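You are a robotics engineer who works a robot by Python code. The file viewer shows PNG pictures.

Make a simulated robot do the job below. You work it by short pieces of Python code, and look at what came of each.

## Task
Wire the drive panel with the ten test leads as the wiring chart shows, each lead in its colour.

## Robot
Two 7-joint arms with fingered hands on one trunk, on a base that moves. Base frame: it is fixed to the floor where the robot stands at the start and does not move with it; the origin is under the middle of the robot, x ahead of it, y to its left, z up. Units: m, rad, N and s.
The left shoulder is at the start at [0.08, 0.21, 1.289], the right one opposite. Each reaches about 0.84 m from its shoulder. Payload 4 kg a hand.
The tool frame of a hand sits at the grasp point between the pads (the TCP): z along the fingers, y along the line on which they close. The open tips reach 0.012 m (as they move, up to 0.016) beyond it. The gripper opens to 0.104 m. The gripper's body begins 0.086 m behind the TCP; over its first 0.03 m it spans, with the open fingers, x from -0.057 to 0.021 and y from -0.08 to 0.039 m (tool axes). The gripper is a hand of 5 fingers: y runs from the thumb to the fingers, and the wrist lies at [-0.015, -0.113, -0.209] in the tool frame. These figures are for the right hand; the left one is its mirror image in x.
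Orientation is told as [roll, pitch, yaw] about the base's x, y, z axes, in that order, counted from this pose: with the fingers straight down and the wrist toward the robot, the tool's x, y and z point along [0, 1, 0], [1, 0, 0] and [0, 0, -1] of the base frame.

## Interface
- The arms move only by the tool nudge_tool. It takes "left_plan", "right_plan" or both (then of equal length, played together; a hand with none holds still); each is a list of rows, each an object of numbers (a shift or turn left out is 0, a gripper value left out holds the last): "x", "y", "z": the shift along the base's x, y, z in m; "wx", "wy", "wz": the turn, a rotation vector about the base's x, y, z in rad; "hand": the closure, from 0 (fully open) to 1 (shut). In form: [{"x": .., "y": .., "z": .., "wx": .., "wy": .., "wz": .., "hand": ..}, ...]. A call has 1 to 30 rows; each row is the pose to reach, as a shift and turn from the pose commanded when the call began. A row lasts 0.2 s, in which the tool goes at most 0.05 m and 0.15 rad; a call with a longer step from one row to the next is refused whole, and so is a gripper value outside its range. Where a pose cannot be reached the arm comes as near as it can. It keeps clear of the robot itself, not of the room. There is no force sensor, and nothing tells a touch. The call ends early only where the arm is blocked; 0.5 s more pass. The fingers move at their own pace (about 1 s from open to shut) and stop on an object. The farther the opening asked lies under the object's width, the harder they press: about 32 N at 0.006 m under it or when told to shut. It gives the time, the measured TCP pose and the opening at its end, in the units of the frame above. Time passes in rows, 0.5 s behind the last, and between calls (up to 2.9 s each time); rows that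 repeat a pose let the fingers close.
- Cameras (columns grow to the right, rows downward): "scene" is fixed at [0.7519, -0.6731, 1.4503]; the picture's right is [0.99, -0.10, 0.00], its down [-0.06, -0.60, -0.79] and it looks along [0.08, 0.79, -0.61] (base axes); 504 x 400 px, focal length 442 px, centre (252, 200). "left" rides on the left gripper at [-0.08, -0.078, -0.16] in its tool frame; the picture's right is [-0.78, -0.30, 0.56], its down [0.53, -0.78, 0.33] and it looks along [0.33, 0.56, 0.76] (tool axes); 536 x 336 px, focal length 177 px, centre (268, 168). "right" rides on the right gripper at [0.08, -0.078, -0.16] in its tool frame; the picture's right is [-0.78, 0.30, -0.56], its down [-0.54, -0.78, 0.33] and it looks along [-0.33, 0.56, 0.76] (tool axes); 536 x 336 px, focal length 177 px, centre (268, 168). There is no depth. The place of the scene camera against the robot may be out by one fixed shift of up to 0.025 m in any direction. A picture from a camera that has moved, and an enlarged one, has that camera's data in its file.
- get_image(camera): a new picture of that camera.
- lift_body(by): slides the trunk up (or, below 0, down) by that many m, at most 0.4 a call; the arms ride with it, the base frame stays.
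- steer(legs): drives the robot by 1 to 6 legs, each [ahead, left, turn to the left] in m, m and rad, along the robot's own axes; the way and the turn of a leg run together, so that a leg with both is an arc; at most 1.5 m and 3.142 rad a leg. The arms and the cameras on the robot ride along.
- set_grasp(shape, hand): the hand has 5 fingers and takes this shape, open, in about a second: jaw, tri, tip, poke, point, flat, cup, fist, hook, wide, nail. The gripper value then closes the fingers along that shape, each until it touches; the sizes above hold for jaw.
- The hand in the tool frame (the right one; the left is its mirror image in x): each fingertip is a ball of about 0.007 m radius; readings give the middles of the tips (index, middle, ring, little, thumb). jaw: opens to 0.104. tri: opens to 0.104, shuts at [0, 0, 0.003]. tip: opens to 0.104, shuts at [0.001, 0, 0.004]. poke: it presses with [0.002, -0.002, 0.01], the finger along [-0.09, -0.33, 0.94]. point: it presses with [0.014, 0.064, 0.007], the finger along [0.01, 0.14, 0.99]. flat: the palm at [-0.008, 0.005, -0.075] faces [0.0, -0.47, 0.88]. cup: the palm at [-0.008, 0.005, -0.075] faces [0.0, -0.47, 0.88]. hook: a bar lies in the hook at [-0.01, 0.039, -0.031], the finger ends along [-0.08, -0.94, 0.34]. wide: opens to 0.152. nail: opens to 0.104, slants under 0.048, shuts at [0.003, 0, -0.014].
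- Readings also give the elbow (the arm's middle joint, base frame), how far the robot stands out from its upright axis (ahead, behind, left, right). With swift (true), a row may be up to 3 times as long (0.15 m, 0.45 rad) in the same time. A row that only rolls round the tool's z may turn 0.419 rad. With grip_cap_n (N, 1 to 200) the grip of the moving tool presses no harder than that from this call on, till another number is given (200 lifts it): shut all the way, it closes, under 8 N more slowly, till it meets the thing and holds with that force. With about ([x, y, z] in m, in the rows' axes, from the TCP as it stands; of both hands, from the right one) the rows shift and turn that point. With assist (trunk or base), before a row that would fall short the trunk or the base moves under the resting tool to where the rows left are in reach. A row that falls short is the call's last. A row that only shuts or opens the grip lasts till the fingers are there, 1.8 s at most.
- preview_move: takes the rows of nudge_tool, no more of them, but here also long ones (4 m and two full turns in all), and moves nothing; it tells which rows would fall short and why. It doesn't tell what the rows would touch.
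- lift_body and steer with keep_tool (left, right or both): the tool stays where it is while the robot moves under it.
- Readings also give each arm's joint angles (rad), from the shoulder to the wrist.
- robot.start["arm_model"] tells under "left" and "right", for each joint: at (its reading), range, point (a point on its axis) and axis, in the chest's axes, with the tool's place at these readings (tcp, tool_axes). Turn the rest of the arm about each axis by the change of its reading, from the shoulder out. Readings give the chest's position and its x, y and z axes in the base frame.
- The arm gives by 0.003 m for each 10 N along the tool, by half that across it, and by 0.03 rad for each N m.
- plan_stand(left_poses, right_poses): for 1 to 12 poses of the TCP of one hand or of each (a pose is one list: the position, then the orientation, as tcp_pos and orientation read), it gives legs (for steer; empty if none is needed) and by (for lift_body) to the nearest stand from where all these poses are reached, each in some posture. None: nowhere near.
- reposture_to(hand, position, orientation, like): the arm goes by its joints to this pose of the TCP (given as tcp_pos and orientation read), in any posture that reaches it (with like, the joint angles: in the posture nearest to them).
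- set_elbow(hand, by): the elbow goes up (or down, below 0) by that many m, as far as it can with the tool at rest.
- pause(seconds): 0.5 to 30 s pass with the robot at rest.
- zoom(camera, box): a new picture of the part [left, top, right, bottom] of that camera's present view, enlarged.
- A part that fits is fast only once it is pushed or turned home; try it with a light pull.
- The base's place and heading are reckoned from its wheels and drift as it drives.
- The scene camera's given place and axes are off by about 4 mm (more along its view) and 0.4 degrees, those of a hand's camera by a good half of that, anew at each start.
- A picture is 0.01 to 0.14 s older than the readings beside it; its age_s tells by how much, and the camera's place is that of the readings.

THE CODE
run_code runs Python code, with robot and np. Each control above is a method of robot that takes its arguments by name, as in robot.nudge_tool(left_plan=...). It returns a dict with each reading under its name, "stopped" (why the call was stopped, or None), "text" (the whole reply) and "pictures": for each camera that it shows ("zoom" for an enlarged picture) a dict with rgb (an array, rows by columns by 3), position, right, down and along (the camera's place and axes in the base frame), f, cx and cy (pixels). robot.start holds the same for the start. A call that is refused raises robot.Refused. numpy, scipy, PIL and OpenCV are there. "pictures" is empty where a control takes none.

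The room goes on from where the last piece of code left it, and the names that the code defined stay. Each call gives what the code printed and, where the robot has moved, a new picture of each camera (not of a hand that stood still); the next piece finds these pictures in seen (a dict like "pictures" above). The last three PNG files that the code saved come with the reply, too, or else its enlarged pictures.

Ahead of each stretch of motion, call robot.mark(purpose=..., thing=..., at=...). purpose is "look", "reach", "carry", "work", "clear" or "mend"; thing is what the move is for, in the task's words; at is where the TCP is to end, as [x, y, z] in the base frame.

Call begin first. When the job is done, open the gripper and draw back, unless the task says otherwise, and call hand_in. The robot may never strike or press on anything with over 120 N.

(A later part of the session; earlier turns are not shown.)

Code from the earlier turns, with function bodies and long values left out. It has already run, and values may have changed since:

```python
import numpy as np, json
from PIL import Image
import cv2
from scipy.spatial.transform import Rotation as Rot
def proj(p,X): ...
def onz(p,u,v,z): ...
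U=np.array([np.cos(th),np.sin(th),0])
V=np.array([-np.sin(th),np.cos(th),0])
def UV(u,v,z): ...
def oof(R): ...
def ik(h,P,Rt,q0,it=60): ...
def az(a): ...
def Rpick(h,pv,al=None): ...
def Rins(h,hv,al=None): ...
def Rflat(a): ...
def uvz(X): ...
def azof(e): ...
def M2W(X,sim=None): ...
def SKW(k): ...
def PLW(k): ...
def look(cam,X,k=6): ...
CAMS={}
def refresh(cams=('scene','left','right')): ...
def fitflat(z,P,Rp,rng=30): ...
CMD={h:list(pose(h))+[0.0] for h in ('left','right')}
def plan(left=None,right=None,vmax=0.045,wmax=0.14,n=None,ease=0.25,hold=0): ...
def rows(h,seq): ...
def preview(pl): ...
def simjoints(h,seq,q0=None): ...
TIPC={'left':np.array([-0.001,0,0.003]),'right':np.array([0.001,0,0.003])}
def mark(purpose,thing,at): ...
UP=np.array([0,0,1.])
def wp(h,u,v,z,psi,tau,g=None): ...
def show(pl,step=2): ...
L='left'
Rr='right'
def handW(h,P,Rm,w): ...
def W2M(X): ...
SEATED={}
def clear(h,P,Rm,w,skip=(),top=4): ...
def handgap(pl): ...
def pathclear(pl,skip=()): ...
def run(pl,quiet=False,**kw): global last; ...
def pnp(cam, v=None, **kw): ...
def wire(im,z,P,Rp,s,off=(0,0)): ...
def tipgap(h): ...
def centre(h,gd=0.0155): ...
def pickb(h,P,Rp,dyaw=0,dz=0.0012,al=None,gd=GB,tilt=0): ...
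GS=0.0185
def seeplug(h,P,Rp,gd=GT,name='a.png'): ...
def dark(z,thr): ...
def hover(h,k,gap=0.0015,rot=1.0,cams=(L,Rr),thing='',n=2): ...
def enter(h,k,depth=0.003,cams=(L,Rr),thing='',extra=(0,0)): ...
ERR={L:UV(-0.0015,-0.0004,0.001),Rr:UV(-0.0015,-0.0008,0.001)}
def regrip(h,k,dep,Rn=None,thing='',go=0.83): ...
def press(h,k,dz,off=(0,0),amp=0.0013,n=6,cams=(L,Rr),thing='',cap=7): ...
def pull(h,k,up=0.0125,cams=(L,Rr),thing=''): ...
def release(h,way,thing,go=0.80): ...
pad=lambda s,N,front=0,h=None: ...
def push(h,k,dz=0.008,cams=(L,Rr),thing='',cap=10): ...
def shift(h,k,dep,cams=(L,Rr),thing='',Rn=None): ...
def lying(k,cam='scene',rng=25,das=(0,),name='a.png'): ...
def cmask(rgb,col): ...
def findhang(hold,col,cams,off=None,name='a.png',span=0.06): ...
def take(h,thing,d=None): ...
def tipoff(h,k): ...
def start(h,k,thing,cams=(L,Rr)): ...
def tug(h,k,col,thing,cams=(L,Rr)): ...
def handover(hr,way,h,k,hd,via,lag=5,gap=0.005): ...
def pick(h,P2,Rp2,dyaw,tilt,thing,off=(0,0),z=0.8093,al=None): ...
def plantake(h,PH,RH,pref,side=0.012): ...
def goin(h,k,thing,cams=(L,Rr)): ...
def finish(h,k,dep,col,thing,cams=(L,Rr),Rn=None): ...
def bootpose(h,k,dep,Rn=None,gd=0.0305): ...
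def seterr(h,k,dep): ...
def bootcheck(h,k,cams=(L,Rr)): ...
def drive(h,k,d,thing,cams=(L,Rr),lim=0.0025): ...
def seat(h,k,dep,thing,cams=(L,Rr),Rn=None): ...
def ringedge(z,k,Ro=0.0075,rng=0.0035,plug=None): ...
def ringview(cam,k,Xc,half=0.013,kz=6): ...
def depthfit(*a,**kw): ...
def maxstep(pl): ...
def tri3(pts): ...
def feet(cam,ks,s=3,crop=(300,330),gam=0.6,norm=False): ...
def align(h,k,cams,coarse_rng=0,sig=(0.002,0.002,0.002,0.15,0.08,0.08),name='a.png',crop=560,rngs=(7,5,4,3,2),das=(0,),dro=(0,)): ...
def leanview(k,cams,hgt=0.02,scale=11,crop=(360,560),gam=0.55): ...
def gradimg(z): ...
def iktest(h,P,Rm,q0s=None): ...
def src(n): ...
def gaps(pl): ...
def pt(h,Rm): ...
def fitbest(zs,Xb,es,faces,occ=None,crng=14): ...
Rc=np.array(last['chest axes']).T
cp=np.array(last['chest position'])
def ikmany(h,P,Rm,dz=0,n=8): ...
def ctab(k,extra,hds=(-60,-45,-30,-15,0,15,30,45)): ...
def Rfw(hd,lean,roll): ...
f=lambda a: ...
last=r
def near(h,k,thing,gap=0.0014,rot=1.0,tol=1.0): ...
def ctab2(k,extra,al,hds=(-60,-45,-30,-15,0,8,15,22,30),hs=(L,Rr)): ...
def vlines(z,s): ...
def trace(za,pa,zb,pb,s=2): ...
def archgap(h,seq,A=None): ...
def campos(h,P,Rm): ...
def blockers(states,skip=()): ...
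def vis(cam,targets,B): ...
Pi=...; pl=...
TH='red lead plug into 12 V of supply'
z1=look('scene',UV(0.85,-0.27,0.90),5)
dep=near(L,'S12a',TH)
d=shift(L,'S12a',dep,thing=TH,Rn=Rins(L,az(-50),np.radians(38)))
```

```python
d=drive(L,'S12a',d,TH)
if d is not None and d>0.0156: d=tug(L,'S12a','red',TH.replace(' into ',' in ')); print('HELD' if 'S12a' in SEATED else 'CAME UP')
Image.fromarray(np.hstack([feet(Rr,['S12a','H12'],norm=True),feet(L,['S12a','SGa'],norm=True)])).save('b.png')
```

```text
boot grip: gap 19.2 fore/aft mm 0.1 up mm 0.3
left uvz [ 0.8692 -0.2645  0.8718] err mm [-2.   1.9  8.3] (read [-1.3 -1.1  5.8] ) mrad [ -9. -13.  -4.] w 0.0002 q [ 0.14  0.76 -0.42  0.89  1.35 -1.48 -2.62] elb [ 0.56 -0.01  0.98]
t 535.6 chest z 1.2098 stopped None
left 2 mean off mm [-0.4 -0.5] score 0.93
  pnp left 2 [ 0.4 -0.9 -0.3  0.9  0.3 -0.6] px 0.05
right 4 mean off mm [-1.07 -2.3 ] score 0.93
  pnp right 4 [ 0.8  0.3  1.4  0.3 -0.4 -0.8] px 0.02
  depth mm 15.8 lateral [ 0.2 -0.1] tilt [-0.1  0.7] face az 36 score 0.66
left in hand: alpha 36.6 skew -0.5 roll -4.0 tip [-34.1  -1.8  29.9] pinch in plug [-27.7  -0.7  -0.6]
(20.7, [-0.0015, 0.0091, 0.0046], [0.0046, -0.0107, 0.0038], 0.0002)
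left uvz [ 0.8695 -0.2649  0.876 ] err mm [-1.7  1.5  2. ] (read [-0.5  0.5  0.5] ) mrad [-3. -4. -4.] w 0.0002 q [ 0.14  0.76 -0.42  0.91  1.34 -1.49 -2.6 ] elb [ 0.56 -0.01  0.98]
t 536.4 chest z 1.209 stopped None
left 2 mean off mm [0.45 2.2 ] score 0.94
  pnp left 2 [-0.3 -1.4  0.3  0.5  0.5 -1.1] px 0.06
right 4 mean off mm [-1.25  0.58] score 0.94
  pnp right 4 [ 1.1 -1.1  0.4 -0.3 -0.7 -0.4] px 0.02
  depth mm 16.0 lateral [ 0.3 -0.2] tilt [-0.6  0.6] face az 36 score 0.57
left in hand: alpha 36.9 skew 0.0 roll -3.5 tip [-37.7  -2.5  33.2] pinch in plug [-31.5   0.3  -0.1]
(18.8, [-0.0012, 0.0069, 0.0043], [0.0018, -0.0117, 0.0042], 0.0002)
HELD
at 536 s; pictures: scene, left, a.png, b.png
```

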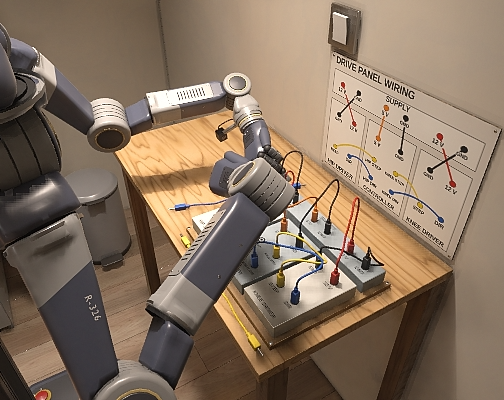

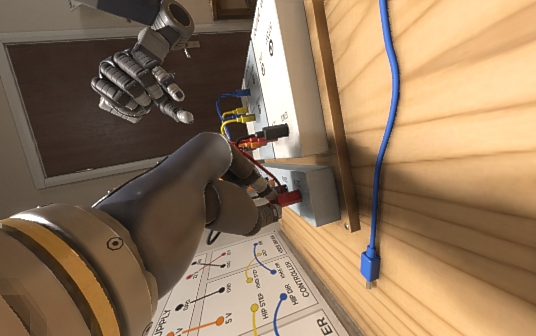

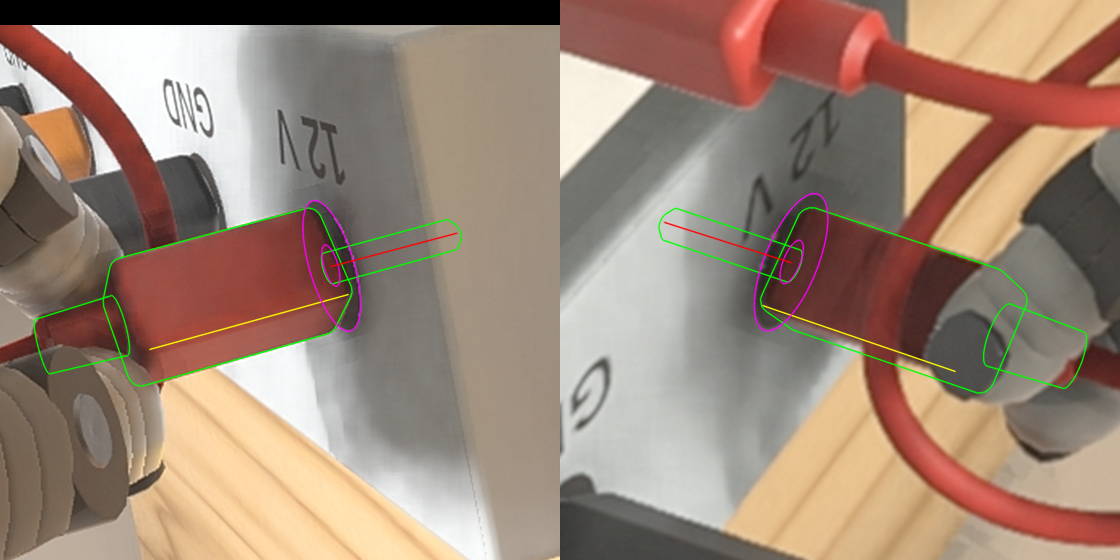

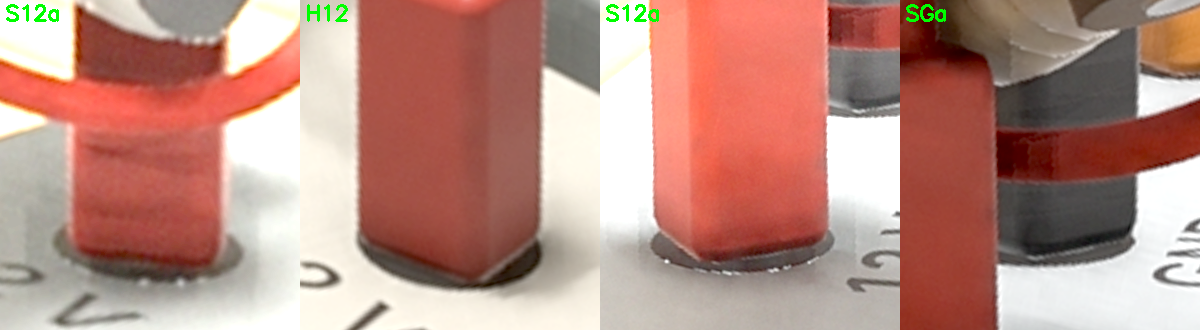

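```python
H=(-60,-45,-30,-15,0,15,30)
print('yellow first'); ctab2('CHS',[],36,H); ctab2('HS',['CHS'],36,H); ctab2('CHD',['CHS','HS'],36,H); ctab2('HD',['CHS','HS','CHD'],36,H)
print('blue first'); ctab2('CHD',[],36,H); ctab2('HD',['CHD'],36,H); ctab2('CHS',['CHD','HD'],36,H); ctab2('HS',['CHD','HD','CHS'],36,H)
```

```text
yellow first
  CHS l 36 -60:24(blocks,index mid) -45:24(blocks,index mid) -30:23(CKD,index mid) -15:17(CKD,index mid) 0:10(CKS,index mid) 15:6(CKS,index mid) 30:1(CKS,index mid)
  CHS r 36 -60:23(C5,index tip) -45:24(blocks,index mid) -30:24(blocks,index mid) -15:20(CKD,thumb pro) 0:12(CKD,thenar) 15:10(CKS,thumb pro) 30:4(CKS,thumb pro)
  HS l 36 -60:24(blocks,index mid) -45:24(blocks,index mid) -30:24(blocks,index mid) -15:24(blocks,index mid) 0:24(blocks,index mid) 15:24(blocks,index mid) 30:24(blocks,index mid)
  HS r 36 -60:24(blocks,index mid) -45:25(blocks,index mid) -30:25(blocks,index mid) -15:25(blocks,index mid) 0:25(blocks,index mid) 15:24(blocks,index mid) 30:24(blocks,index mid)
  CHD l 36 -60:20(CHS,thumb tip) -45:23(CHS,thumb tip) -30:24(CKD,index tip) -15:18(CKD,index mid) 0:10(CKD,index mid) 15:6(CKD,index mid) 30:1(CKD,index mid)
  CHD r 36 -60:18(CHS,index tip) -45:22(CHS,index tip) -30:24(blocks,index mid) -15:22(CKD,thumb tip) 0:16(CKD,thumb pro) 15:10(CKD,thumb pro) 30:4(CKD,thumb pro)
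  HD l 36 -60:4(HS,thumb pro) -45:-3(HS,thumb pro) -30:-3(HS,thumb pro) -15:2(HS,thumb pro) 0:8(HS,thumb tip) 15:11(CHD,index mid) 30:7(CHD,index mid)
  HD r 36 -60:7(HS,index mid) -45:-1(HS,index mid) -30:-6(HS,index mid) -15:-2(HS,index mid) 0:3(HS,index mid) 15:9(HS,index tip) 30:8(CHD,thenar)
blue first
  CHD l 36 -60:24(blocks,index mid) -45:24(blocks,index mid) -30:24(CKD,index tip) -15:18(CKD,index mid) 0:10(CKD,index mid) 15:6(CKD,index mid) 30:1(CKD,index mid)
  CHD r 36 -60:24(blocks,index mid) -45:24(blocks,index mid) -30:24(blocks,index mid) -15:22(CKD,thumb tip) 0:16(CKD,thumb pro) 15:10(CKD,thumb pro) 30:4(CKD,thumb pro)
  HD l 36 -60:24(blocks,index mid) -45:24(blocks,index mid) -30:24(blocks,index mid) -15:21(CHD,index mid) 0:17(CHD,index mid) 15:11(CHD,index mid) 30:7(CHD,index mid)
  HD r 36 -60:24(blocks,index mid) -45:24(blocks,index mid) -30:24(blocks,index mid) -15:24(blocks,index mid) 0:20(CHD,thumb pro) 15:14(CHD,thumb pro) 30:8(CHD,thenar)
  CHS l 36 -60:-3(CHD,index mid) -45:-1(CHD,index mid) -30:7(CHD,index pro) -15:11(HD,thenar) 0:10(CKS,index mid) 15:6(CKS,index mid) 30:1(CKS,index mid)
  CHS r 36 -60:0(CHD,thumb pro) -45:-1(CHD,thumb pro) -30:4(CHD,thumb pro) -15:12(HD,index mid) 0:12(CKD,thenar) 15:10(CKS,thumb pro) 30:4(CKS,thumb pro)
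  HS l 36 -60:23(HD,index tip) -45:18(HD,index tip) -30:14(HD,index tip) -15:9(HD,index tip) 0:4(HD,index mid) 15:-2(HD,index mid) 30:-6(HD,index mid)
  HS r 36 -60:23(HD,thumb tip) -45:19(HD,thumb tip) -30:16(HD,thumb tip) -15:13(HD,thumb tip) 0:9(HD,thumb tip) 15:2(HD,thumb pro) 30:-3(HD,thumb pro)
at 536 s; pictures: none, as the robot has not moved
```

```python
SEATED['HS']='x'; SEATED['CHS']='x'
P,Rp=PLW('b1n')
for h in (Rr,L):
  for al in (30,38):
    for dy in ((-10,0,10,20) if h==Rr else (-20,-10,0)):
        Pg,Rg=pickb(h,P,Rp,dy,gd=GS,tilt=2 if h==Rr else -2,al=np.radians(al)); Pg[2]=0.812; q,e,m=ikmany(h,Pg,Rg,0,4)
        c=[a for a in clear(h,Pg,Rg,0.025,top=14) if a[1]!='table'][:2]
        print(h,al,dy,round(e,4),round(m,2),q.round(2),c,'wrist',uvz(Pg+Rg@np.array([-0.015*(1 if h==Rr else -1),-0.113,-0.209])).round(3))
del SEATED['HS'],SEATED['CHS']
P,Rp=PLW('y1l')
for dy in (0,-10,-15,-20,-25):
  for tl in (2,10,-6):
    Pg,Rg=pickb(Rr,P,Rp,dy,gd=GS,tilt=tl,al=np.radians(38)); Pg[2]=0.812
    print('y1l',dy,tl,[a for a in clear(Rr,Pg,Rg,0.02,top=14)][:3])
```

```text
right 30 -10 0.0 0.8 [ 0.21  0.63 -1.08  1.29  1.22 -1.21 -0.31] [(23.0, 'HS', 'flange'), (33.6, 'blocks', 'thenar')] wrist [ 0.732 -0.298  0.989]
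right 30 0 0.0 0.75 [ 0.14  0.73 -1.1   1.16  1.38 -1.26 -0.47] [(31.5, 'HS', 'flange'), (35.7, 'blocks', 'thenar')] wrist [ 0.756 -0.283  0.989]
right 30 10 0.0 0.63 [ 0.02  0.79 -1.02  1.02  1.42 -1.37 -0.65] [(36.9, 'plate', 'thumb prox'), (37.9, 'plate', 'thumb tip')] wrist [ 0.778 -0.265  0.989]
right 30 20 0.0 0.54 [-0.09  0.86 -0.99  0.87  1.47 -1.47 -0.82] [(38.8, 'plate', 'thumb prox'), (39.8, 'plate', 'thumb tip')] wrist [ 0.795 -0.243  0.989]
right 38 -10 0.0 0.76 [ 0.17  0.64 -1.01  1.17  1.36 -1.25 -0.37] [(12.6, 'HS', 'flange'), (26.4, 'blocks', 'palm little')] wrist [ 0.754 -0.307  0.971]
right 38 0 0.0 0.66 [ 0.06  0.73 -0.97  1.02  1.45 -1.35 -0.53] [(26.5, 'HS', 'flange'), (33.2, 'blocks', 'thenar')] wrist [ 0.779 -0.289  0.971]
right 38 10 0.0 0.55 [-0.06  0.82 -0.93  0.85  1.5  -1.45 -0.69] [(33.6, 'HG', 'flange'), (36.3, 'plate', 'thumb prox')] wrist [ 0.801 -0.266  0.971]
right 38 20 0.0 0.45 [-0.19  0.9  -0.88  0.66  1.51 -1.56 -0.86] [(38.6, 'plate', 'thumb prox')] wrist [ 0.818 -0.24   0.971]
left 30 -20 0.0 0.21 [ 0.39  0.96 -1.4   1.01  1.64 -1.79 -1.3 ] [(19.3, 'blocks', 'little prox'), (21.7, 'plate', 'little mid')] wrist [ 0.82  -0.127  0.989]
left 30 -10 0.0 0.29 [ 0.48  0.94 -1.41  1.07  1.66 -1.72 -1.18] [(28.8, 'plate', 'ring mid'), (28.8, 'plate', 'ring prox')] wrist [ 0.813 -0.1    0.989]
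left 30 0 0.0 0.32 [ 0.57  0.86 -1.34  1.14  1.59 -1.69 -1.06] [(32.8, 'plate', 'mid mid'), (32.8, 'plate', 'mid prox')] wrist [ 0.801 -0.074  0.989]
left 38 -20 0.0 0.12 [ 0.26  0.97 -1.33  0.83  1.63 -1.89 -1.29] [(11.9, 'blocks', 'little prox'), (13.7, 'blocks', 'palm little')] wrist [ 0.84  -0.139  0.971]
left 38 -10 0.0 0.17 [ 0.36  0.93 -1.31  0.89  1.64 -1.84 -1.18] [(23.6, 'blocks', 'little prox'), (24.9, 'plate', 'little prox')] wrist [ 0.835 -0.108  0.971]
left 38 0 0.0 0.24 [ 0.47  0.89 -1.31  0.97  1.65 -1.77 -1.06] [(30.9, 'plate', 'mid mid'), (30.9, 'plate', 'mid prox')] wrist [ 0.824 -0.079  0.971]
y1l 0 2 [(-15.6, 'blocks', 'index mid'), (-15.2, 'blocks', 'mid mid'), (-15.2, 'blocks', 'mid prox')]
y1l 0 10 [(-19.1, 'blocks', 'index mid'), (-17.3, 'blocks', 'mid mid'), (-17.3, 'blocks', 'mid prox')]
y1l 0 -6 [(-12.5, 'blocks', 'mid mid'), (-12.5, 'blocks', 'mid prox'), (-11.1, 'blocks', 'index mid')]
y1l -10 2 [(-12.5, 'blocks', 'index mid'), (-10.0, 'blocks', 'index tip'), (-9.6, 'blocks', 'mid mid')]
y1l -10 10 [(-15.6, 'blocks', 'index mid'), (-14.1, 'blocks', 'index prox'), (-11.7, 'blocks', 'mid mid')]
y1l -10 -6 [(-8.8, 'blocks', 'index mid'), (-8.3, 'blocks', 'index tip'), (-7.8, 'plate', 'index tip')]
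y1l -15 2 [(-10.4, 'blocks', 'index mid'), (-8.8, 'blocks', 'index tip'), (-8.7, 'blocks', 'index prox')]
y1l -15 10 [(-14.1, 'blocks', 'index mid'), (-14.1, 'blocks', 'index prox'), (-9.9, 'blocks', 'index tip')]
y1l -15 -6 [(-7.8, 'plate', 'index tip'), (-7.1, 'blocks', 'index mid'), (-7.1, 'blocks', 'index tip')]
y1l -20 2 [(-8.4, 'blocks', 'index mid'), (-8.4, 'blocks', 'index prox'), (-7.7, 'plate', 'index tip')]
y1l -20 10 [(-12.3, 'blocks', 'index mid'), (-12.3, 'blocks', 'index prox'), (-8.4, 'blocks', 'index tip')]
y1l -20 -6 [(-7.8, 'plate', 'index tip'), (-5.7, 'blocks', 'index mid'), (-5.7, 'blocks', 'index tip')]
y1l -25 2 [(-7.2, 'plate', 'index tip'), (-5.7, 'blocks', 'index mid'), (-5.7, 'blocks', 'index tip')]
y1l -25 10 [(-9.2, 'blocks', 'index mid'), (-9.2, 'blocks', 'index prox'), (-8.3, 'plate', 'index tip')]
y1l -25 -6 [(-7.2, 'plate', 'index tip'), (-4.1, 'blocks', 'index mid'), (-4.1, 'blocks', 'index tip')]
at 536 s; pictures: none, as the robot has not moved
```

```python
refresh(); pnp(Rr); pnp(L)
P,Rp=PLW('y1l'); X=P+UV(0.015,-0.01,0.008)
zr=look(Rr,X,5); zl=look(L,X,4)
def drawbox(z,s=2):
    im=np.ascontiguousarray(cv2.resize(z['rgb'],None,fx=s,fy=s,interpolation=cv2.INTER_CUBIC)); zt=0.8465-0.042
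    def ln(a,b,col):
        A=proj(z,M2W(UV(*a)))*s; B=proj(z,M2W(UV(*b)))*s; cv2.line(im,tuple(int(x) for x in A),tuple(int(x) for x in B),col,1,cv2.LINE_AA)
    for (u0,v1,z0,z1,col) in ((0.656,-0.2415,zt+0.012,0.8465,(255,0,255)),(0.644,-0.230,zt,zt+0.012,(0,0,255))):
        for zz in (z0,z1): ln((u0,-0.36,zz),(u0,v1,zz),col); ln((u0,v1,zz),(u0+0.06,v1,zz),col)
        ln((u0,v1,z0),(u0,v1,z1),col)
    ln((0.6,-0.36,zt),(0.6,-0.15,zt),(255,0,0)); return im
P2,Rp2,e,sc=fitflat(zr,P,Rp,25); print(uvz(P2),azof(Rp2[:,0]),uvz(W2M(P2)),uvz(M2W(UV(0.656,-0.2415,0.8465))))
im=drawbox(zr); wire(im,zr,P2,Rp2,2); Image.fromarray(im).save('a.png'); Image.fromarray(drawbox(zl)).save('b.png')
```

```text
right 4 mean off mm [0.02 0.03] score 0.94
  pnp right 4 [ 1.1 -1.   0.4 -0.6 -0.9 -0.9] px 0.02
left 2 mean off mm [ 0.05 -0.05] score 0.94
  pnp left 2 [-0.3 -1.3  0.3  0.5  0.5 -1. ] px 0.05
[ 0.6249 -0.255   0.8057] 90.71342063478082 [ 0.6277 -0.2543  0.8104] [ 0.6533 -0.2419  0.842 ]
at 536 s; pictures: a.png, b.png
```

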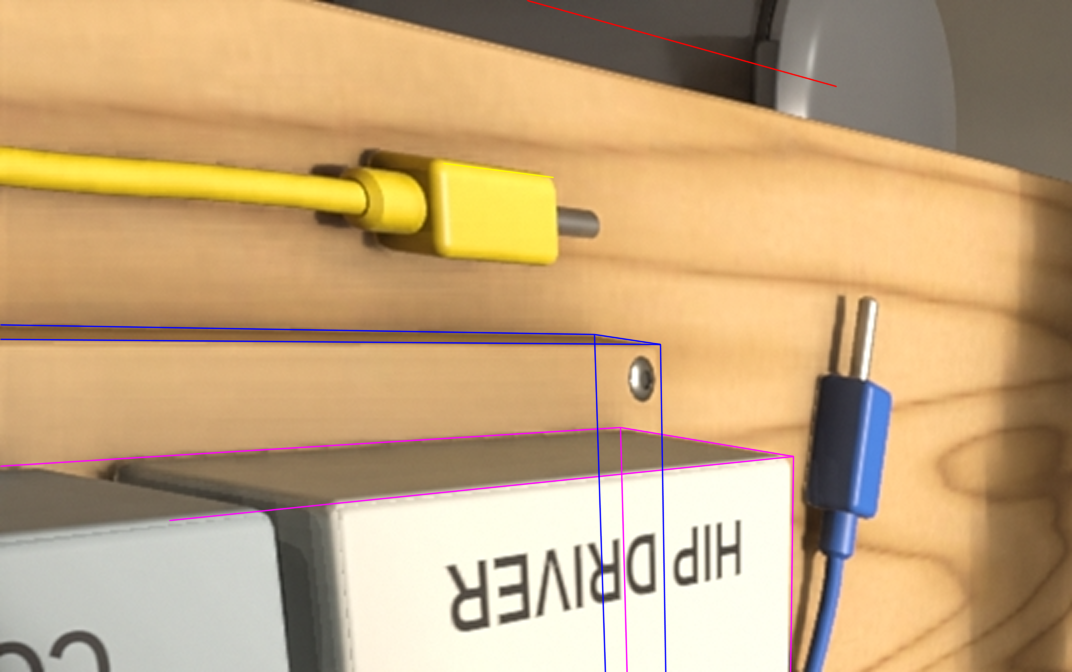

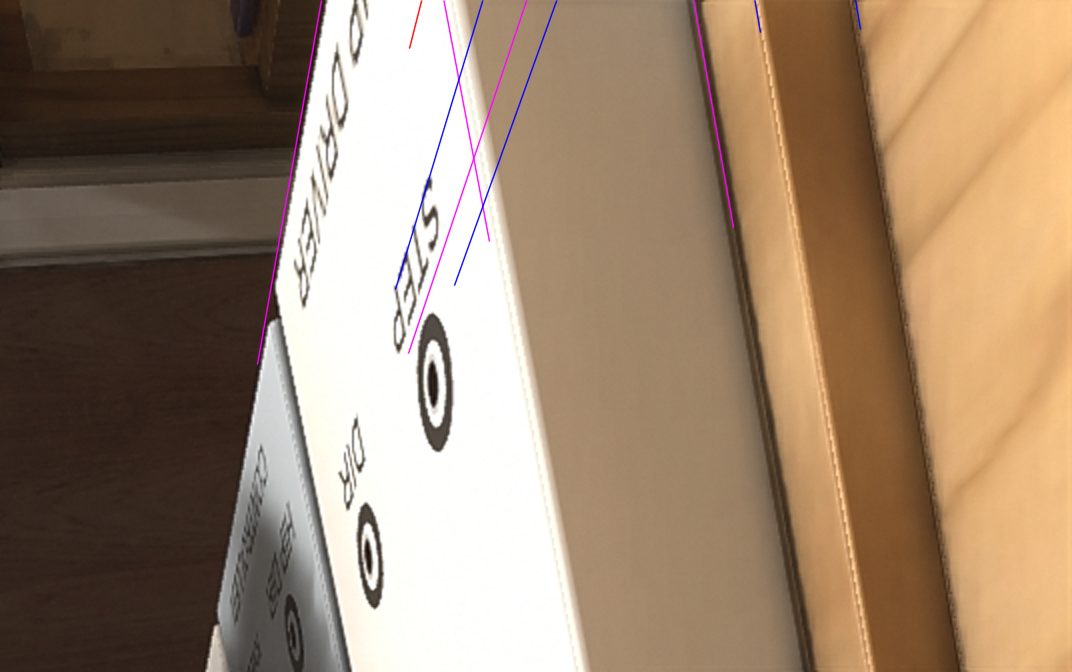

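```python
ed=np.array([uvz(onz(zr,x/2,y/2,0.7998)) for x,y in ((310,0),(550,61),(780,117),(1072,180))]); print(ed.round(4))
Pb,Rb,e,sc=fitflat(zr,*PLW('b1n'),25); print('blue',uvz(Pb),azof(Rb[:,0])); B1N=(Pb,Rb); Y1=(P2,Rp2)
bl=np.array([Pb+Rb[:,0]*s for s in np.arange(-0.034,0.017,0.003)]); blr=np.array([0.0034 if s<-0.0253 else 0.007 if s<0 else 0.002 for s in np.arange(-0.034,0.017,0.003)])
def pickclear(P,a,dy,al=38,tl=2,w=0.022):
    Pg,Rg=pickb(Rr,P,Rflat(np.radians(a)) if False else axisflat(a),dy,gd=GS,tilt=tl,al=np.radians(al)); Pg[2]=0.812
    c=[x for x in clear(Rr,Pg,Rg,w,top=14) if x[1]!='table'][0]
    C,Rd,I=handW(Rr,Pg,Rg,w); b=(np.linalg.norm(C[:,None]-bl[None],axis=2)-Rd[:,None]-blr[None]).min()
    pin=(np.linalg.norm(P+az(a)*0.0163-bl,axis=1)-blr).min()-0.002
    return c,round(1000*b),round(1000*pin)
def axisflat(a): return np.stack([az(a),az(a+90),UP],1)
for v in (-0.195,-0.185,-0.178):
  for u,a in ((0.625,90),(0.628,80),(0.632,70),(0.636,60),(0.626,70)):
    print(v,u,a,[(dy,)+pickclear(UV(u,v,0.8057),a,dy) for dy in (0,-8)])
```

```text
[[ 0.6037 -0.2879  0.7998]
 [ 0.6039 -0.2396  0.7998]
 [ 0.6039 -0.1717  0.7998]
 [ 0.602  -0.0232  0.7998]]
blue [ 0.6486 -0.1497  0.8057] 166.99699080896457
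-0.195 0.625 90 [(0, (-13.7, 'blocks', 'mid prox'), 49, 29), (-8, (-10.3, 'blocks', 'mid mid'), 52, 29)]
-0.195 0.628 80 [(0, (-8.9, 'blocks', 'mid mid'), 52, 25), (-8, (-8.7, 'blocks', 'index mid'), 55, 25)]
-0.195 0.632 70 [(0, (-8.7, 'blocks', 'index mid'), 54, 23), (-8, (-4.5, 'blocks', 'index mid'), 52, 23)]
-0.195 0.636 60 [(0, (-4.5, 'blocks', 'index mid'), 50, 22), (-8, (-4.8, 'plate', 'index tip'), 47, 22)]
-0.195 0.626 70 [(0, (-3.0, 'blocks', 'index mid'), 56, 26), (-8, (-3.7, 'plate', 'index tip'), 55, 26)]
-0.185 0.625 90 [(0, (-9.7, 'blocks', 'mid prox'), 39, 20), (-8, (-8.7, 'blocks', 'mid prox'), 42, 20)]
-0.185 0.628 80 [(0, (-7.1, 'blocks', 'mid prox'), 42, 18), (-8, (-3.8, 'blocks', 'mid mid'), 45, 18)]
-0.185 0.632 70 [(0, (-3.3, 'blocks', 'mid mid'), 45, 14), (-8, (-3.5, 'blocks', 'index mid'), 44, 14)]
-0.185 0.636 60 [(0, (-3.0, 'blocks', 'index mid'), 41, 13), (-8, (1.1, 'plate', 'index mid'), 39, 13)]
-0.185 0.626 70 [(0, (-0.7, 'blocks', 'index mid'), 46, 18), (-8, (2.2, 'blocks', 'index mid'), 47, 18)]
-0.178 0.625 90 [(0, (-7.1, 'blocks', 'ring prox'), 33, 14), (-8, (-5.7, 'blocks', 'mid prox'), 35, 14)]
-0.178 0.628 80 [(0, (-4.8, 'blocks', 'mid prox'), 36, 12), (-8, (-0.9, 'blocks', 'mid prox'), 38, 12)]
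-0.178 0.632 70 [(0, (-0.2, 'blocks', 'mid prox'), 38, 8), (-8, (1.5, 'blocks', 'index mid'), 38, 8)]
-0.178 0.636 60 [(0, (2.1, 'blocks', 'index mid'), 35, 6), (-8, (3.9, 'blocks', 'index mid'), 33, 6)]
-0.178 0.626 70 [(0, (4.5, 'blocks', 'mid mid'), 39, 12), (-8, (5.3, 'blocks', 'index mid'), 41, 12)]
at 536 s; pictures: none, as the robot has not moved
```

```python
P,Rp=Y1; res=[]
for al in (15,25,32,38,45):
  for dy in (-15,-25,-35,-45):
    for tl in (0,-10,-20):
        Pg,Rg=pickb(Rr,P,Rp,dy,gd=0.034,tilt=tl,al=np.radians(al)); Pg[2]=0.8165
        c=clear(Rr,Pg,Rg,0.006,top=14); cb=[a for a in c if a[1]=='blocks'][:1]; cp_=[a for a in c if a[1]=='plate'][:1]; ct=[a for a in c if a[1]=='table'][:1]
        res.append((al,dy,tl,cb,cp_,ct))
for r in res:
    if not r[3] or r[3][0][0]>0: print(r)
print(np.round(ikmany(Rr,*pickb(Rr,P,Rp,-30,gd=0.034,tilt=-10,al=np.radians(35)),0,4)[1:],3))
for hd,ln in ((0,30),(0,45),(-20,30),(-45,30),(-20,15)):
    print(hd,ln,np.round(ikmany(L,UV(0.665,-0.18,0.812),Rfw(hd,ln,-90),0,4)[1:],3),np.round(ikmany(L,UV(0.665,-0.08,0.812),Rfw(hd,ln,-90),0,4)[1:],3))
```

```text
(15, -15, -20, [(1.1, 'blocks', 'index mid')], [(0.7, 'plate', 'index tip')], [(13.9, 'table', 'thumb prox')])
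(15, -25, -20, [(2.7, 'blocks', 'index mid')], [(1.2, 'plate', 'index tip')], [(13.8, 'table', 'thumb prox')])
(15, -35, -10, [(1.9, 'blocks', 'index mid')], [(0.8, 'plate', 'index tip')], [(18.8, 'table', 'thumb prox')])
(15, -35, -20, [(4.8, 'blocks', 'index mid')], [(2.0, 'plate', 'index tip')], [(13.6, 'table', 'thumb prox')])
(15, -45, 0, [(1.6, 'blocks', 'index mid')], [(0.6, 'plate', 'index tip')], [(19.2, 'table', 'index mid')])
(15, -45, -10, [(4.9, 'blocks', 'index mid')], [(2.0, 'plate', 'index tip')], [(18.8, 'table', 'thumb prox')])
(15, -45, -20, [(7.4, 'blocks', 'index mid')], [(3.0, 'plate', 'index tip')], [(13.6, 'table', 'thumb prox')])
(25, -15, -20, [(1.5, 'blocks', 'index mid')], [(0.8, 'plate', 'index tip')], [(13.2, 'table', 'thumb prox')])
(25, -25, -10, [(0.4, 'blocks', 'index mid')], [(0.0, 'plate', 'index tip')], [(18.0, 'table', 'thumb prox')])
(25, -25, -20, [(3.5, 'blocks', 'index mid')], [(1.3, 'plate', 'index tip')], [(13.1, 'table', 'thumb prox')])
(25, -35, 0, [(0.2, 'blocks', 'index mid')], [(-0.3, 'plate', 'index tip')], [(18.9, 'table', 'index mid')])
(25, -35, -10, [(3.2, 'blocks', 'index mid')], [(0.9, 'plate', 'index tip')], [(18.0, 'table', 'thumb prox')])
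(25, -35, -20, [(6.0, 'blocks', 'index mid')], [(2.0, 'plate', 'index tip')], [(12.9, 'table', 'thumb prox')])
(25, -45, 0, [(4.6, 'blocks', 'index mid')], [(0.9, 'plate', 'index tip')], [(18.9, 'table', 'index mid')])
(25, -45, -10, [(6.4, 'blocks', 'index mid')], [(2.0, 'plate', 'index tip')], [(17.9, 'table', 'thumb prox')])
(25, -45, -20, [(8.8, 'blocks', 'index mid')], [(3.0, 'plate', 'index tip')], [(12.7, 'table', 'thumb prox')])
(32, -15, -20, [(1.7, 'blocks', 'index mid')], [(1.0, 'plate', 'index tip')], [(12.3, 'table', 'thumb prox')])
(32, -25, -10, [(1.0, 'blocks', 'index mid')], [(0.1, 'plate', 'index tip')], [(17.2, 'table', 'thumb prox')])
(32, -25, -20, [(3.9, 'blocks', 'index mid')], [(1.4, 'plate', 'index tip')], [(12.4, 'table', 'thumb prox')])
(32, -35, 0, [(1.9, 'blocks', 'index mid')], [(-0.1, 'plate', 'index tip')], [(18.5, 'table', 'index mid')])
(32, -35, -10, [(4.0, 'blocks', 'index mid')], [(0.9, 'plate', 'index tip')], [(17.1, 'table', 'thumb prox')])
(32, -35, -20, [(6.6, 'blocks', 'index mid')], [(2.1, 'plate', 'index tip')], [(12.2, 'table', 'thumb prox')])
(32, -45, 0, [(5.6, 'blocks', 'index mid')], [(1.2, 'plate', 'index tip')], [(18.5, 'table', 'index mid')])
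(32, -45, -10, [(7.4, 'blocks', 'index mid')], [(2.0, 'plate', 'index tip')], [(17.0, 'table', 'thumb prox')])
(32, -45, -20, [(9.8, 'blocks', 'index mid')], [(3.1, 'plate', 'index tip')], [(11.9, 'table', 'thumb prox')])
(38, -15, -20, [(1.7, 'blocks', 'index mid')], [(1.2, 'plate', 'index tip')], [(11.4, 'table', 'thumb prox')])
(38, -25, -10, [(1.4, 'blocks', 'index mid')], [(0.2, 'plate', 'index tip')], [(16.3, 'table', 'thumb prox')])
(38, -25, -20, [(4.2, 'blocks', 'index mid')], [(1.6, 'plate', 'index tip')], [(11.5, 'table', 'thumb prox')])
(38, -35, 0, [(2.6, 'blocks', 'index mid')], [(-0.0, 'plate', 'index tip')], [(15.9, 'table', 'little mid')])
(38, -35, -10, [(4.6, 'blocks', 'index mid')], [(1.0, 'plate', 'index tip')], [(16.2, 'table', 'thumb prox')])
(38, -35, -20, [(7.1, 'blocks', 'index mid')], [(2.2, 'plate', 'index tip')], [(11.4, 'table', 'thumb prox')])
(38, -45, 0, [(6.5, 'blocks', 'index mid')], [(1.4, 'plate', 'index tip')], [(16.3, 'table', 'little mid')])
(38, -45, -10, [(8.2, 'blocks', 'index mid')], [(2.0, 'plate', 'index tip')], [(16.1, 'table', 'thumb prox')])
(38, -45, -20, [(10.4, 'blocks', 'index mid')], [(3.2, 'plate', 'index tip')], [(11.1, 'table', 'thumb prox')])
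(45, -15, -20, [(1.6, 'blocks', 'mid mid')], [(1.4, 'plate', 'index tip')], [(10.2, 'table', 'thumb prox')])
(45, -25, -10, [(1.8, 'blocks', 'index mid')], [(0.4, 'plate', 'index tip')], [(11.4, 'table', 'little mid')])
(45, -25, -20, [(4.4, 'blocks', 'index mid')], [(1.8, 'plate', 'index tip')], [(10.4, 'table', 'thumb prox')])
(45, -35, 0, [(3.4, 'blocks', 'index mid')], [(0.1, 'plate', 'index tip')], [(8.2, 'table', 'little mid')])
(45, -35, -10, [(5.2, 'blocks', 'index mid')], [(1.1, 'plate', 'index tip')], [(11.4, 'table', 'little mid')])
(45, -35, -20, [(7.6, 'blocks', 'index mid')], [(2.4, 'plate', 'index tip')], [(10.3, 'table', 'thumb prox')])
(45, -45, 0, [(7.5, 'blocks', 'index mid')], [(1.4, 'plate', 'index tip')], [(8.9, 'table', 'little mid')])
(45, -45, -10, [(9.0, 'blocks', 'index mid')], [(2.1, 'plate', 'index tip')], [(12.1, 'table', 'little mid')])
(45, -45, -20, [(11.1, 'blocks', 'index mid')], [(3.3, 'plate', 'index tip')], [(10.0, 'table', 'thumb prox')])
[0.    0.117]
0 30 [0.    0.563] [0.    0.441]
0 45 [0.    0.543] [0.    0.585]
-20 30 [0.    0.404] [0.    0.145]
-45 30 [0.   0.64] [0.    0.401]
-20 15 [0.    0.352] [0.    0.175]
at 536 s; pictures: none, as the robot has not moved
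```

```python
for v in (-0.172,-0.166,-0.160):
  for u,a in ((0.628,75),(0.630,68),(0.634,62),(0.634,72)):
    print(v,u,a,[(dy,tl)+pickclear(UV(u,v,0.8057),a,dy,tl=tl) for dy,tl in ((0,2),(-5,-2))])
def prev1(h,P,Rm):
    r=robot.preview_move(**{h+'_plan':rows(h,[(P,Rm,0.8)])}); return [l for l in r['text'].split('\n') if 'fingertips at' not in l]
for al,dy,tl in ((38,-30,-10),(25,-32,-10),(15,-35,-10)):
    Pg,Rg=pickb(Rr,P,Rp,dy,gd=0.034,tilt=tl,al=np.radians(al)); Pg[2]=0.8165; q,e,m=ikmany(Rr,Pg,Rg,0,4)
    print('push',al,dy,tl,round(m,2),q.round(2),uvz(Pg+Rg@np.array([-0.015,-0.113,-0.209])).round(3),prev1(Rr,Pg,Rg))
Pg,Rg=pickb(Rr,UV(0.630,-0.168,0.8057),axisflat(68),0,gd=GS,tilt=2,al=np.radians(38)); Pg[2]=0.811; q,e,m=ikmany(Rr,Pg,Rg,0,4)
print('pick',round(m,2),q.round(2),uvz(Pg+Rg@np.array([-0.015,-0.113,-0.209])).round(3),prev1(Rr,Pg,Rg))
print([l for l in last['text'].split('\n') if 'stand' in l or 'chest' in l])
```

```text
-0.172 0.628 75 [(0, 2, (1.1, 'plate', 'ring mid'), 31, 6), (-5, -2, (5.7, 'plate', 'ring mid'), 33, 6)]
-0.172 0.63 68 [(0, 2, (5.4, 'plate', 'ring mid'), 33, 6), (-5, -2, (8.8, 'plate', 'mid mid'), 34, 6)]
-0.172 0.634 62 [(0, 2, (6.3, 'plate', 'mid mid'), 32, 2), (-5, -2, (9.2, 'plate', 'mid mid'), 30, 2)]
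-0.172 0.634 72 [(0, 2, (-0.4, 'blocks', 'mid prox'), 31, 3), (-5, -2, (3.8, 'blocks', 'mid prox'), 33, 3)]
-0.166 0.628 75 [(0, 2, (1.1, 'plate', 'ring mid'), 25, 1), (-5, -2, (5.7, 'plate', 'ring mid'), 27, 1)]
-0.166 0.63 68 [(0, 2, (5.4, 'plate', 'ring mid'), 27, 0), (-5, -2, (9.8, 'plate', 'mid mid'), 29, 0)]
-0.166 0.634 62 [(0, 2, (7.4, 'plate', 'mid mid'), 28, -1), (-5, -2, (10.0, 'plate', 'mid mid'), 26, -1)]
-0.166 0.634 72 [(0, 2, (0.3, 'plate', 'ring mid'), 25, -1), (-5, -2, (4.2, 'plate', 'ring mid'), 27, -1)]
-0.16 0.628 75 [(0, 2, (1.1, 'plate', 'ring mid'), 20, 0), (-5, -2, (5.7, 'plate', 'ring mid'), 21, 0)]
-0.16 0.63 68 [(0, 2, (5.3, 'plate', 'ring mid'), 21, -2), (-5, -2, (10.7, 'plate', 'ring mid'), 23, -2)]
-0.16 0.634 62 [(0, 2, (8.1, 'plate', 'ring mid'), 22, -1), (-5, -2, (12.5, 'plate', 'mid mid'), 22, -1)]
-0.16 0.634 72 [(0, 2, (0.2, 'plate', 'ring mid'), 19, -1), (-5, -2, (4.2, 'plate', 'ring mid'), 21, -1)]
push 38 -30 -10 0.19 [ 0.58 -0.97 -0.59  2.   -0.02 -0.17  0.24] [ 0.434 -0.346  0.95 ] ["right hand would fall short: row 1 (row 1: the arm would meet the robot's body; short by 0.042 m and 0.576 rad; another posture of the arm reaches the last pose; with assist the robot looks for a place from which the rows are in reach)"]
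push 25 -32 -10 0.13 [ 0.93  0.5  -2.43  1.99  2.55  1.67 -0.97] [ 0.449 -0.303  0.977] ["right hand would fall short: row 1 (row 1: the arm would meet the robot's body; short by 0.062 m and 0.873 rad; another posture of the arm reaches the last pose; with assist the robot looks for a place from which the rows are in reach)"]
push 15 -35 -10 0.18 [ 0.77  0.34 -2.17  1.92 -0.59 -1.83  1.94] [ 0.465 -0.265  0.992] ['every row is in reach']
pick 0.43 [ 0.55 -0.72 -0.97  1.89 -0.65 -0.59  1.03] [ 0.47  -0.278  0.97 ] ['every row is in reach']
['stands out: [0.607, 0.27, 0.305, 0.476]', 'chest position: [0.3748, -0.1164, 1.209]', 'chest axes: [[0.9132, 0.4076, -0.002], [-0.4076, 0.9132, 0.0006], [0.0021, 0.0003, 1.0]]']
at 536 s; pictures: scene
```

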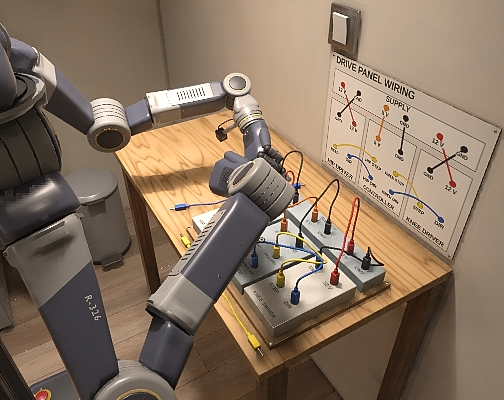

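```python
def prevseq(d):
    r=robot.preview_move(**{h+'_plan':rows(h,s) for h,s in d.items()}); return [l for l in r['text'].split('\n') if 'fingertips at' not in l]
def pushpose(Pf,a,dy,tl,al,z=0.8165,gd=0.034):
    Pg,Rg=pickb(Rr,Pf,axisflat(a),dy,gd=gd,tilt=tl,al=np.radians(al)); Pg[2]=z; return Pg,Rg
PF=UV(0.631,-0.169,0.8057)
Pk,Rk=pickb(Rr,PF,axisflat(68),0,gd=GS,tilt=2,al=np.radians(38)); Pk[2]=0.809
for al,dy,tl in ((15,-35,-10),(20,-32,-8),(10,-40,-5),(15,-45,0),(25,-35,0)):
    A=pushpose(Y1[0],90.7,dy,tl,al); B=pushpose(PF,68,-5,0,25)
    wps=[(UV(0.66,-0.33,0.91),Rfw(25,30,50)),(A[0]+UP*0.03,A[1]),A,(A[0]+V*0.05,A[1]),B,(Pk+UP*0.01,Rk),(Pk,Rk),(Pk+UP*0.03,Rk),wp(Rr,0.67,-0.27,0.93,30,10),wp(Rr,0.70,-0.33,1.0,70,50),wp(Rr,0.72,-0.30,1.115,85,53)]
    sq=plan(right=wps,n=30,ease=0)[Rr]; print(al,dy,tl,prevseq({Rr:sq}))
def lst(P,Rm): return list(map(float,P))+list(map(float,oof(Rm)))
A=pushpose(Y1[0],90.7,-32,-10,32)
r=robot.plan_stand(right_poses=[lst(*A),lst(Pk,Rk)]); print(r['text'])
```

```text
15 -35 -10 ['every row is in reach']
20 -32 -8 ['every row is in reach']
10 -40 -5 ["right hand would fall short: row 9 (row 9: the arm would meet the robot's body; short by 0.002 m and 0.052 rad; another posture of the arm reaches the last pose; with assist the robot looks for a place from which the rows are in reach)"]
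15 -45 0 ["right hand would fall short: row 10 (row 10: the arm would meet the robot's body; short by 0.007 m and 0.209 rad; another posture of the arm reaches the last pose; with assist the robot looks for a place from which the rows are in reach)"]
25 -35 0 ["right hand would fall short: row 11 (row 11: the arm would meet the robot's body; short by 0.007 m and 0.209 rad; another posture of the arm reaches the last pose; with assist the robot looks for a place from which the rows are in reach)"]
legs: []
by: 0.0
at 536 s; pictures: scene
```

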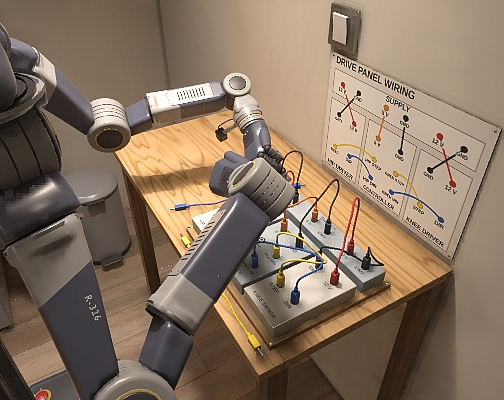

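```python
X=SKW('CHS'); tg=[X,X+UP*0.008,X+UP*0.018,X+UP*0.026]
def armblock(h,P,Rm):
    q,e,m,el=ik(h,Rc.T@(P-cp),Rc.T@Rm,np.array([0.3,0.8,-1.0,2.0,0.4,-1.4,-0.6]) if h==Rr else np.array([0.6,0.3,-0.8,1.6,1.2,-1.2,-2.3]),it=60)
    el=Rc@el+cp; wr=P+Rm@np.array([-0.015*(1 if h==Rr else -1),-0.113,-0.209]); sh=UV(0.38,-0.467 if h==Rr else -0.047,1.289)
    return np.r_[np.linspace(wr,el,12),np.linspace(el,sh,12)],np.full(24,0.055),e,m
for hl in (-35,-15):
  PL,RL=SKW('CHS')+UP*0.040,Rfw(hl,52,-90)
  print('left',hl,np.round(ikmany(L,PL,RL,0,3)[1:],2),clear(L,PL-UP*0.015,RL,0.018,top=2))
  for (u,v,zz,hd) in ((0.75,-0.31,1.055,0),(0.76,-0.32,1.055,20),(0.77,-0.35,1.055,30),(0.79,-0.40,1.04,20),(0.77,-0.46,1.0,10),(0.78,-0.48,0.99,0),(0.80,-0.33,1.05,0)):
    P,Rm=UV(u,v,zz),Rfw(hd,55,90); B=blockers({L:(PL,RL,0.012),Rr:(P,Rm,0.012)}); A=armblock(Rr,P,Rm); B2=(np.r_[B[0],A[0]],np.r_[B[1],A[1]])
    keep=list(CMD[L]); CMD[L]=[PL,RL,1]; g=handgap({Rr:[(P,Rm,1)]}); CMD[L]=keep; c=campos(Rr,P,Rm)
    print('  ',u,v,zz,hd,'dist %.3f gap %.3f'%(np.linalg.norm(P-PL),g),'ik',round(A[2],3),round(A[3],2),'right cam',vis(c,tg,B).round(),round(azof(c-X)),'scene',vis(CAMS['scene']['position'],tg,B2).round())
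```

```text
left -35 [0.   0.97] [(14.1, 'blocks', 'thumb tip'), (15.0, 'blocks', 'index tip')]
   0.75 -0.31 1.055 0 dist 0.185 gap 0.040 ik 0.0 0.31 right cam [-6. -3. -8. -8.] -176 scene [ 9.  3. -2. -5.]
   0.76 -0.32 1.055 20 dist 0.182 gap 0.048 ik 0.0 0.51 right cam [-6. -7. -5. -3.] -148 scene [ 1. -0. -2. -5.]
   0.77 -0.35 1.055 30 dist 0.176 gap 0.056 ik 0.0 0.67 right cam [-1. -4. -4. -2.] -125 scene [-32. -34. -35. -35.]
   0.79 -0.4 1.04 20 dist 0.166 gap 0.072 ik 0.0 0.67 right cam [ 4. -0. -4. -4.] -121 scene [-39. -40. -41. -41.]
   0.77 -0.46 1.0 10 dist 0.147 gap 0.059 ik 0.0 0.53 right cam [12.  7. -0. -4.] -126 scene [-38. -41. -46. -49.]
   0.78 -0.48 0.99 0 dist 0.154 gap 0.068 ik 0.0 0.56 right cam [12.  7. -0. -5.] -128 scene [-36. -38. -39. -40.]
   0.8 -0.33 1.05 0 dist 0.182 gap 0.069 ik 0.0 0.48 right cam [-7. -5. -6. -5.] -165 scene [ 9.  3. -2. -5.]
left -15 [0.   0.84] [(14.1, 'blocks', 'thumb tip'), (15.0, 'blocks', 'index tip')]
   0.75 -0.31 1.055 0 dist 0.185 gap 0.047 ik 0.0 0.31 right cam [ -2.  -3.  -7. -10.] -176 scene [ 4. -2. -7. -4.]
   0.76 -0.32 1.055 20 dist 0.182 gap 0.061 ik 0.0 0.51 right cam [-6. -8. -7. -5.] -148 scene [ 1. -2. -7. -4.]
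   0.77 -0.35 1.055 30 dist 0.176 gap 0.065 ik 0.0 0.67 right cam [-8. -5. -5. -3.] -125 scene [-32. -34. -35. -35.]
   0.79 -0.4 1.04 20 dist 0.166 gap 0.073 ik 0.0 0.67 right cam [-3. -6. -5. -2.] -121 scene [-39. -40. -41. -41.]
   0.77 -0.46 1.0 10 dist 0.147 gap 0.050 ik 0.0 0.53 right cam [ 9.  3. -3. -8.] -126 scene [-38. -41. -46. -49.]
   0.78 -0.48 0.99 0 dist 0.154 gap 0.060 ik 0.0 0.56 right cam [10.  5. -2. -6.] -128 scene [-36. -38. -39. -40.]
   0.8 -0.33 1.05 0 dist 0.182 gap 0.078 ik 0.0 0.48 right cam [-5. -4. -7. -9.] -165 scene [ 4. -2. -7. -4.]
at 536 s; pictures: none, as the robot has not moved
```

```python
def pushP(c,yaw,tl,al):
    # c: middle between the two tip centres; yaw: azimuth the fingers lean toward
    pv=az(yaw); Rm=Rot.from_rotvec(pv*np.radians(tl)).as_matrix()@Rpick(Rr,pv,np.radians(al)); return c-Rm@TIPC[Rr],Rm
c0=Y1[0]-Y1[1][:,0]*0.041-U*0.0015; c0[2]=0.8125
A=pushP(c0,58,-9,19); print(uvz(A[0]),[a for a in clear(Rr,*A,0.006,top=4)])
seqL=release(L,[(UV(0.835,-0.205,0.935),Rfw(-42,52,-90),0.76)],'')
keep=list(CMD[L]); CMD[L]=list(seqL[-1]); plL=plan(left=[(UV(0.81,-0.10,0.965),Rfw(-28,52,-90)),(UV(0.80,0.03,0.97),Rfw(-15,52,-90),0.70)],vmax=0.035)[L]; CMD[L]=keep
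plR=plan(right=[(UV(0.695,-0.335,0.945),Rfw(35,42,35)),(UV(0.65,-0.31,0.905),Rfw(55,30,-35)),(A[0]+UP*0.028-U*0.002,A[1],0.93)],vmax=0.04,wmax=0.145,ease=0.12)[Rr]
print(len(seqL),len(plL),len(plR)); N=len(plR)
full={L:seqL+pad(plL,N,0,L),Rr:pad(plR,N+len(seqL),len(seqL),Rr)}; print(gaps(full)); pathclear(full,('S12a',)); preview(full); show({Rr:plR},3)
```

```text
[ 0.6226 -0.2974  0.815 ] [(1.3, 'plate', 'index tip'), (3.0, 'blocks', 'index mid'), (3.0, 'blocks', 'index tip'), (8.1, 'blocks', 'mid mid')]
6 9 22
[0.111 0.111 0.107 0.103 0.109 0.115 0.119 0.137 0.16  0.184 0.211 0.239
 0.268 0.294 0.3   0.3   0.299 0.3   0.301 0.303 0.306 0.311 0.316 0.322
 0.311 0.292 0.279 0.277]
left tightest ((17.1, 'HG', 'index mid'), 0)
right tightest ((9.9, 'blocks', 'index tip'), 27)
28 rows; every row is in reach
left fingertips at the last pose, as now bent (base frame): [[0.722, 0.349, 0.967], [0.678, 0.35, 1.013], [0.682, 0.353, 1.03], [0.685, 0.355, 1.043], [0.72, 0.367, 0.969]]
right fingertips at the last pose, as now bent (base frame): [[0.708, -0.021, 0.843], [0.674, -0.041, 0.884], [0.668, -0.059, 0.886], [0.665, -0.071, 0.888], [0.668, -0.016, 0.837]]
right min margin 0.06 max err 0.0 max dq 0.4
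   [ 0.734 -0.35   0.955] [ 1.27  0.67 -1.43  1.92  1.52 -1.19 -2.    0.    0.6 ]
   [ 0.718 -0.344  0.953] [ 1.48  0.41 -1.49  1.99  1.4  -1.23 -1.75  0.    0.39]
   [ 0.699 -0.337  0.947] [ 1.72  0.65 -1.94  2.08  1.5  -0.74 -1.4   0.    0.14]
   [ 0.68  -0.327  0.936] [ 1.68  0.87 -2.21  2.19  0.92 -0.31 -0.44  0.    0.19]
   [ 0.66  -0.315  0.917] [ 1.76  0.78 -2.42  2.26  0.08 -0.47  0.6   0.    0.11]
   [ 0.643 -0.307  0.894] [ 1.37  0.83 -2.51  2.28 -0.51 -1.    1.58  0.    0.06]
   [ 0.628 -0.3    0.864] [ 0.99  0.61 -2.41  2.17 -0.55 -1.61  1.89  0.    0.15]
   [ 0.621 -0.297  0.843] [ 0.85  0.44 -2.27  2.05 -0.54 -1.82  1.98  0.    0.19]
at 536 s; pictures: scene
```

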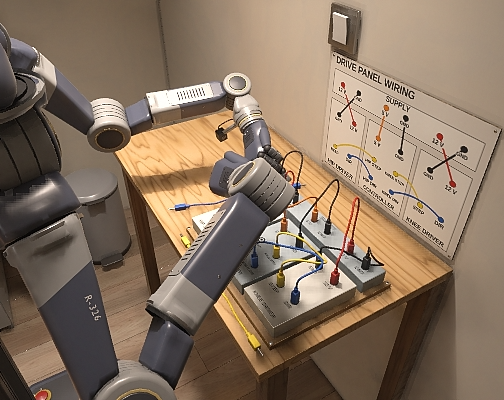

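```python
c1=PF-az(68)*0.032; c1[2]=0.8125; B=pushP(c1,66,-5,22); M=pushP(UV(0.622,-0.24,0.8125),59,-9,19)
lift=[(Pk+UP*0.03,Rk),(UV(0.645,-0.235,0.885),Rfw(52,40,-35)),(UV(0.672,-0.275,0.92),Rfw(34,46,25)),(UV(0.692,-0.28,0.955),Rfw(20,52,71)),(UV(0.70,-0.21,0.995),Rfw(18,53,71)),(UV(0.715,-0.145,1.05),Rfw(16,53,71)),(UV(0.77,-0.13,1.115),Rfw(15,53,71))]
idx=[3,7,11,14,17,21]
chain=[plR[i] for i in idx]+[(A[0],A[1],1),(M[0],M[1],1),(B[0],B[1],1),(Pk+UP*0.025,Rk,0.8),(Pk,Rk,0.8)]+[(a[0],a[1],1) for a in lift]
left=[plL[-1]]*len(chain)
print(prevseq({Rr:chain,L:left}))
for nm,S in (('A',A),('M',M),('B',B),('K',(Pk+UP*0.003,Rk))): print(nm,[a for a in clear(Rr,*S,0.006 if nm!='K' else 0.022,top=3)])
keep=list(CMD[Rr]); sq=plan(right=[(a[0],a[1]) for a in chain],n=90,ease=0)[Rr]; J=simjoints(Rr,sq); print(J[::4].round(2))
```

```text
['every row is in reach']
A [(1.3, 'plate', 'index tip'), (3.0, 'blocks', 'index mid'), (3.0, 'blocks', 'index tip')]
M [(2.3, 'plate', 'index tip'), (4.4, 'blocks', 'index mid'), (4.4, 'blocks', 'index tip')]
B [(8.8, 'blocks', 'mid mid'), (8.8, 'blocks', 'mid prox'), (15.4, 'plate', 'index mid')]
K [(4.6, 'plate', 'ring mid'), (4.6, 'plate', 'ring prox'), (6.8, 'plate', 'mid mid')]
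[[ 1.3   0.65 -1.44  1.93  1.51 -1.18 -1.96  0.    0.57]
 [ 1.45  0.4  -1.45  1.99  1.39 -1.26 -1.77  0.    0.42]
 [ 1.72  0.47 -1.79  2.05  1.42 -1.02 -1.54  0.    0.15]
 [ 1.61  0.91 -2.08  2.11  1.54 -0.37 -1.18  0.    0.26]
 [ 1.67  0.88 -2.23  2.19  0.8  -0.3  -0.28  0.    0.2 ]
 [ 1.71  0.83 -2.37  2.25  0.11 -0.42  0.54  0.    0.16]
 [ 1.44  0.92 -2.44  2.28 -0.41 -0.72  1.42  0.    0.12]
 [ 1.14  0.86 -2.48  2.27 -0.53 -1.22  1.79  0.    0.08]
 [ 0.95  0.65 -2.41  2.19 -0.53 -1.61  1.91  0.    0.16]
 [ 0.85  0.44 -2.28  2.04 -0.54 -1.81  2.    0.    0.2 ]
 [ 0.59  0.2  -1.97  1.83 -0.66 -1.67  1.88  0.    0.34]
 [ 0.69  0.34 -2.09  1.91 -0.49 -1.45  2.05  0.    0.47]
 [ 0.77  0.43 -2.18  1.97 -0.47 -1.37  2.14  0.    0.38]
 [ 0.8   0.58 -2.31  2.04 -0.59 -1.31  2.06  0.    0.26]
 [ 0.9   0.75 -2.45  2.07 -0.75 -1.15  2.03  0.    0.12]
 [ 1.    0.89 -2.51  2.09 -0.91 -0.97  1.95  0.    0.06]
 [ 1.1   0.99 -2.5   2.1  -1.05 -0.76  1.83  0.    0.06]
 [ 1.19  1.06 -2.45  2.1  -1.19 -0.52  1.73  0.    0.12]
 [ 1.19  1.12 -2.34  2.12 -1.06 -0.35  1.41  0.    0.23]
 [ 1.08  1.26 -2.25  2.16 -0.75 -0.33  1.    0.    0.32]
 [ 0.84  1.38 -2.1   2.2  -0.32 -0.49  0.65  0.    0.36]
 [ 0.49  1.26 -1.75  2.14  0.13 -0.8   0.27  0.    0.43]
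 [ 0.3   1.26 -1.37  1.97  0.49 -0.93 -0.05  0.    0.6 ]]
at 536 s; pictures: scene
```

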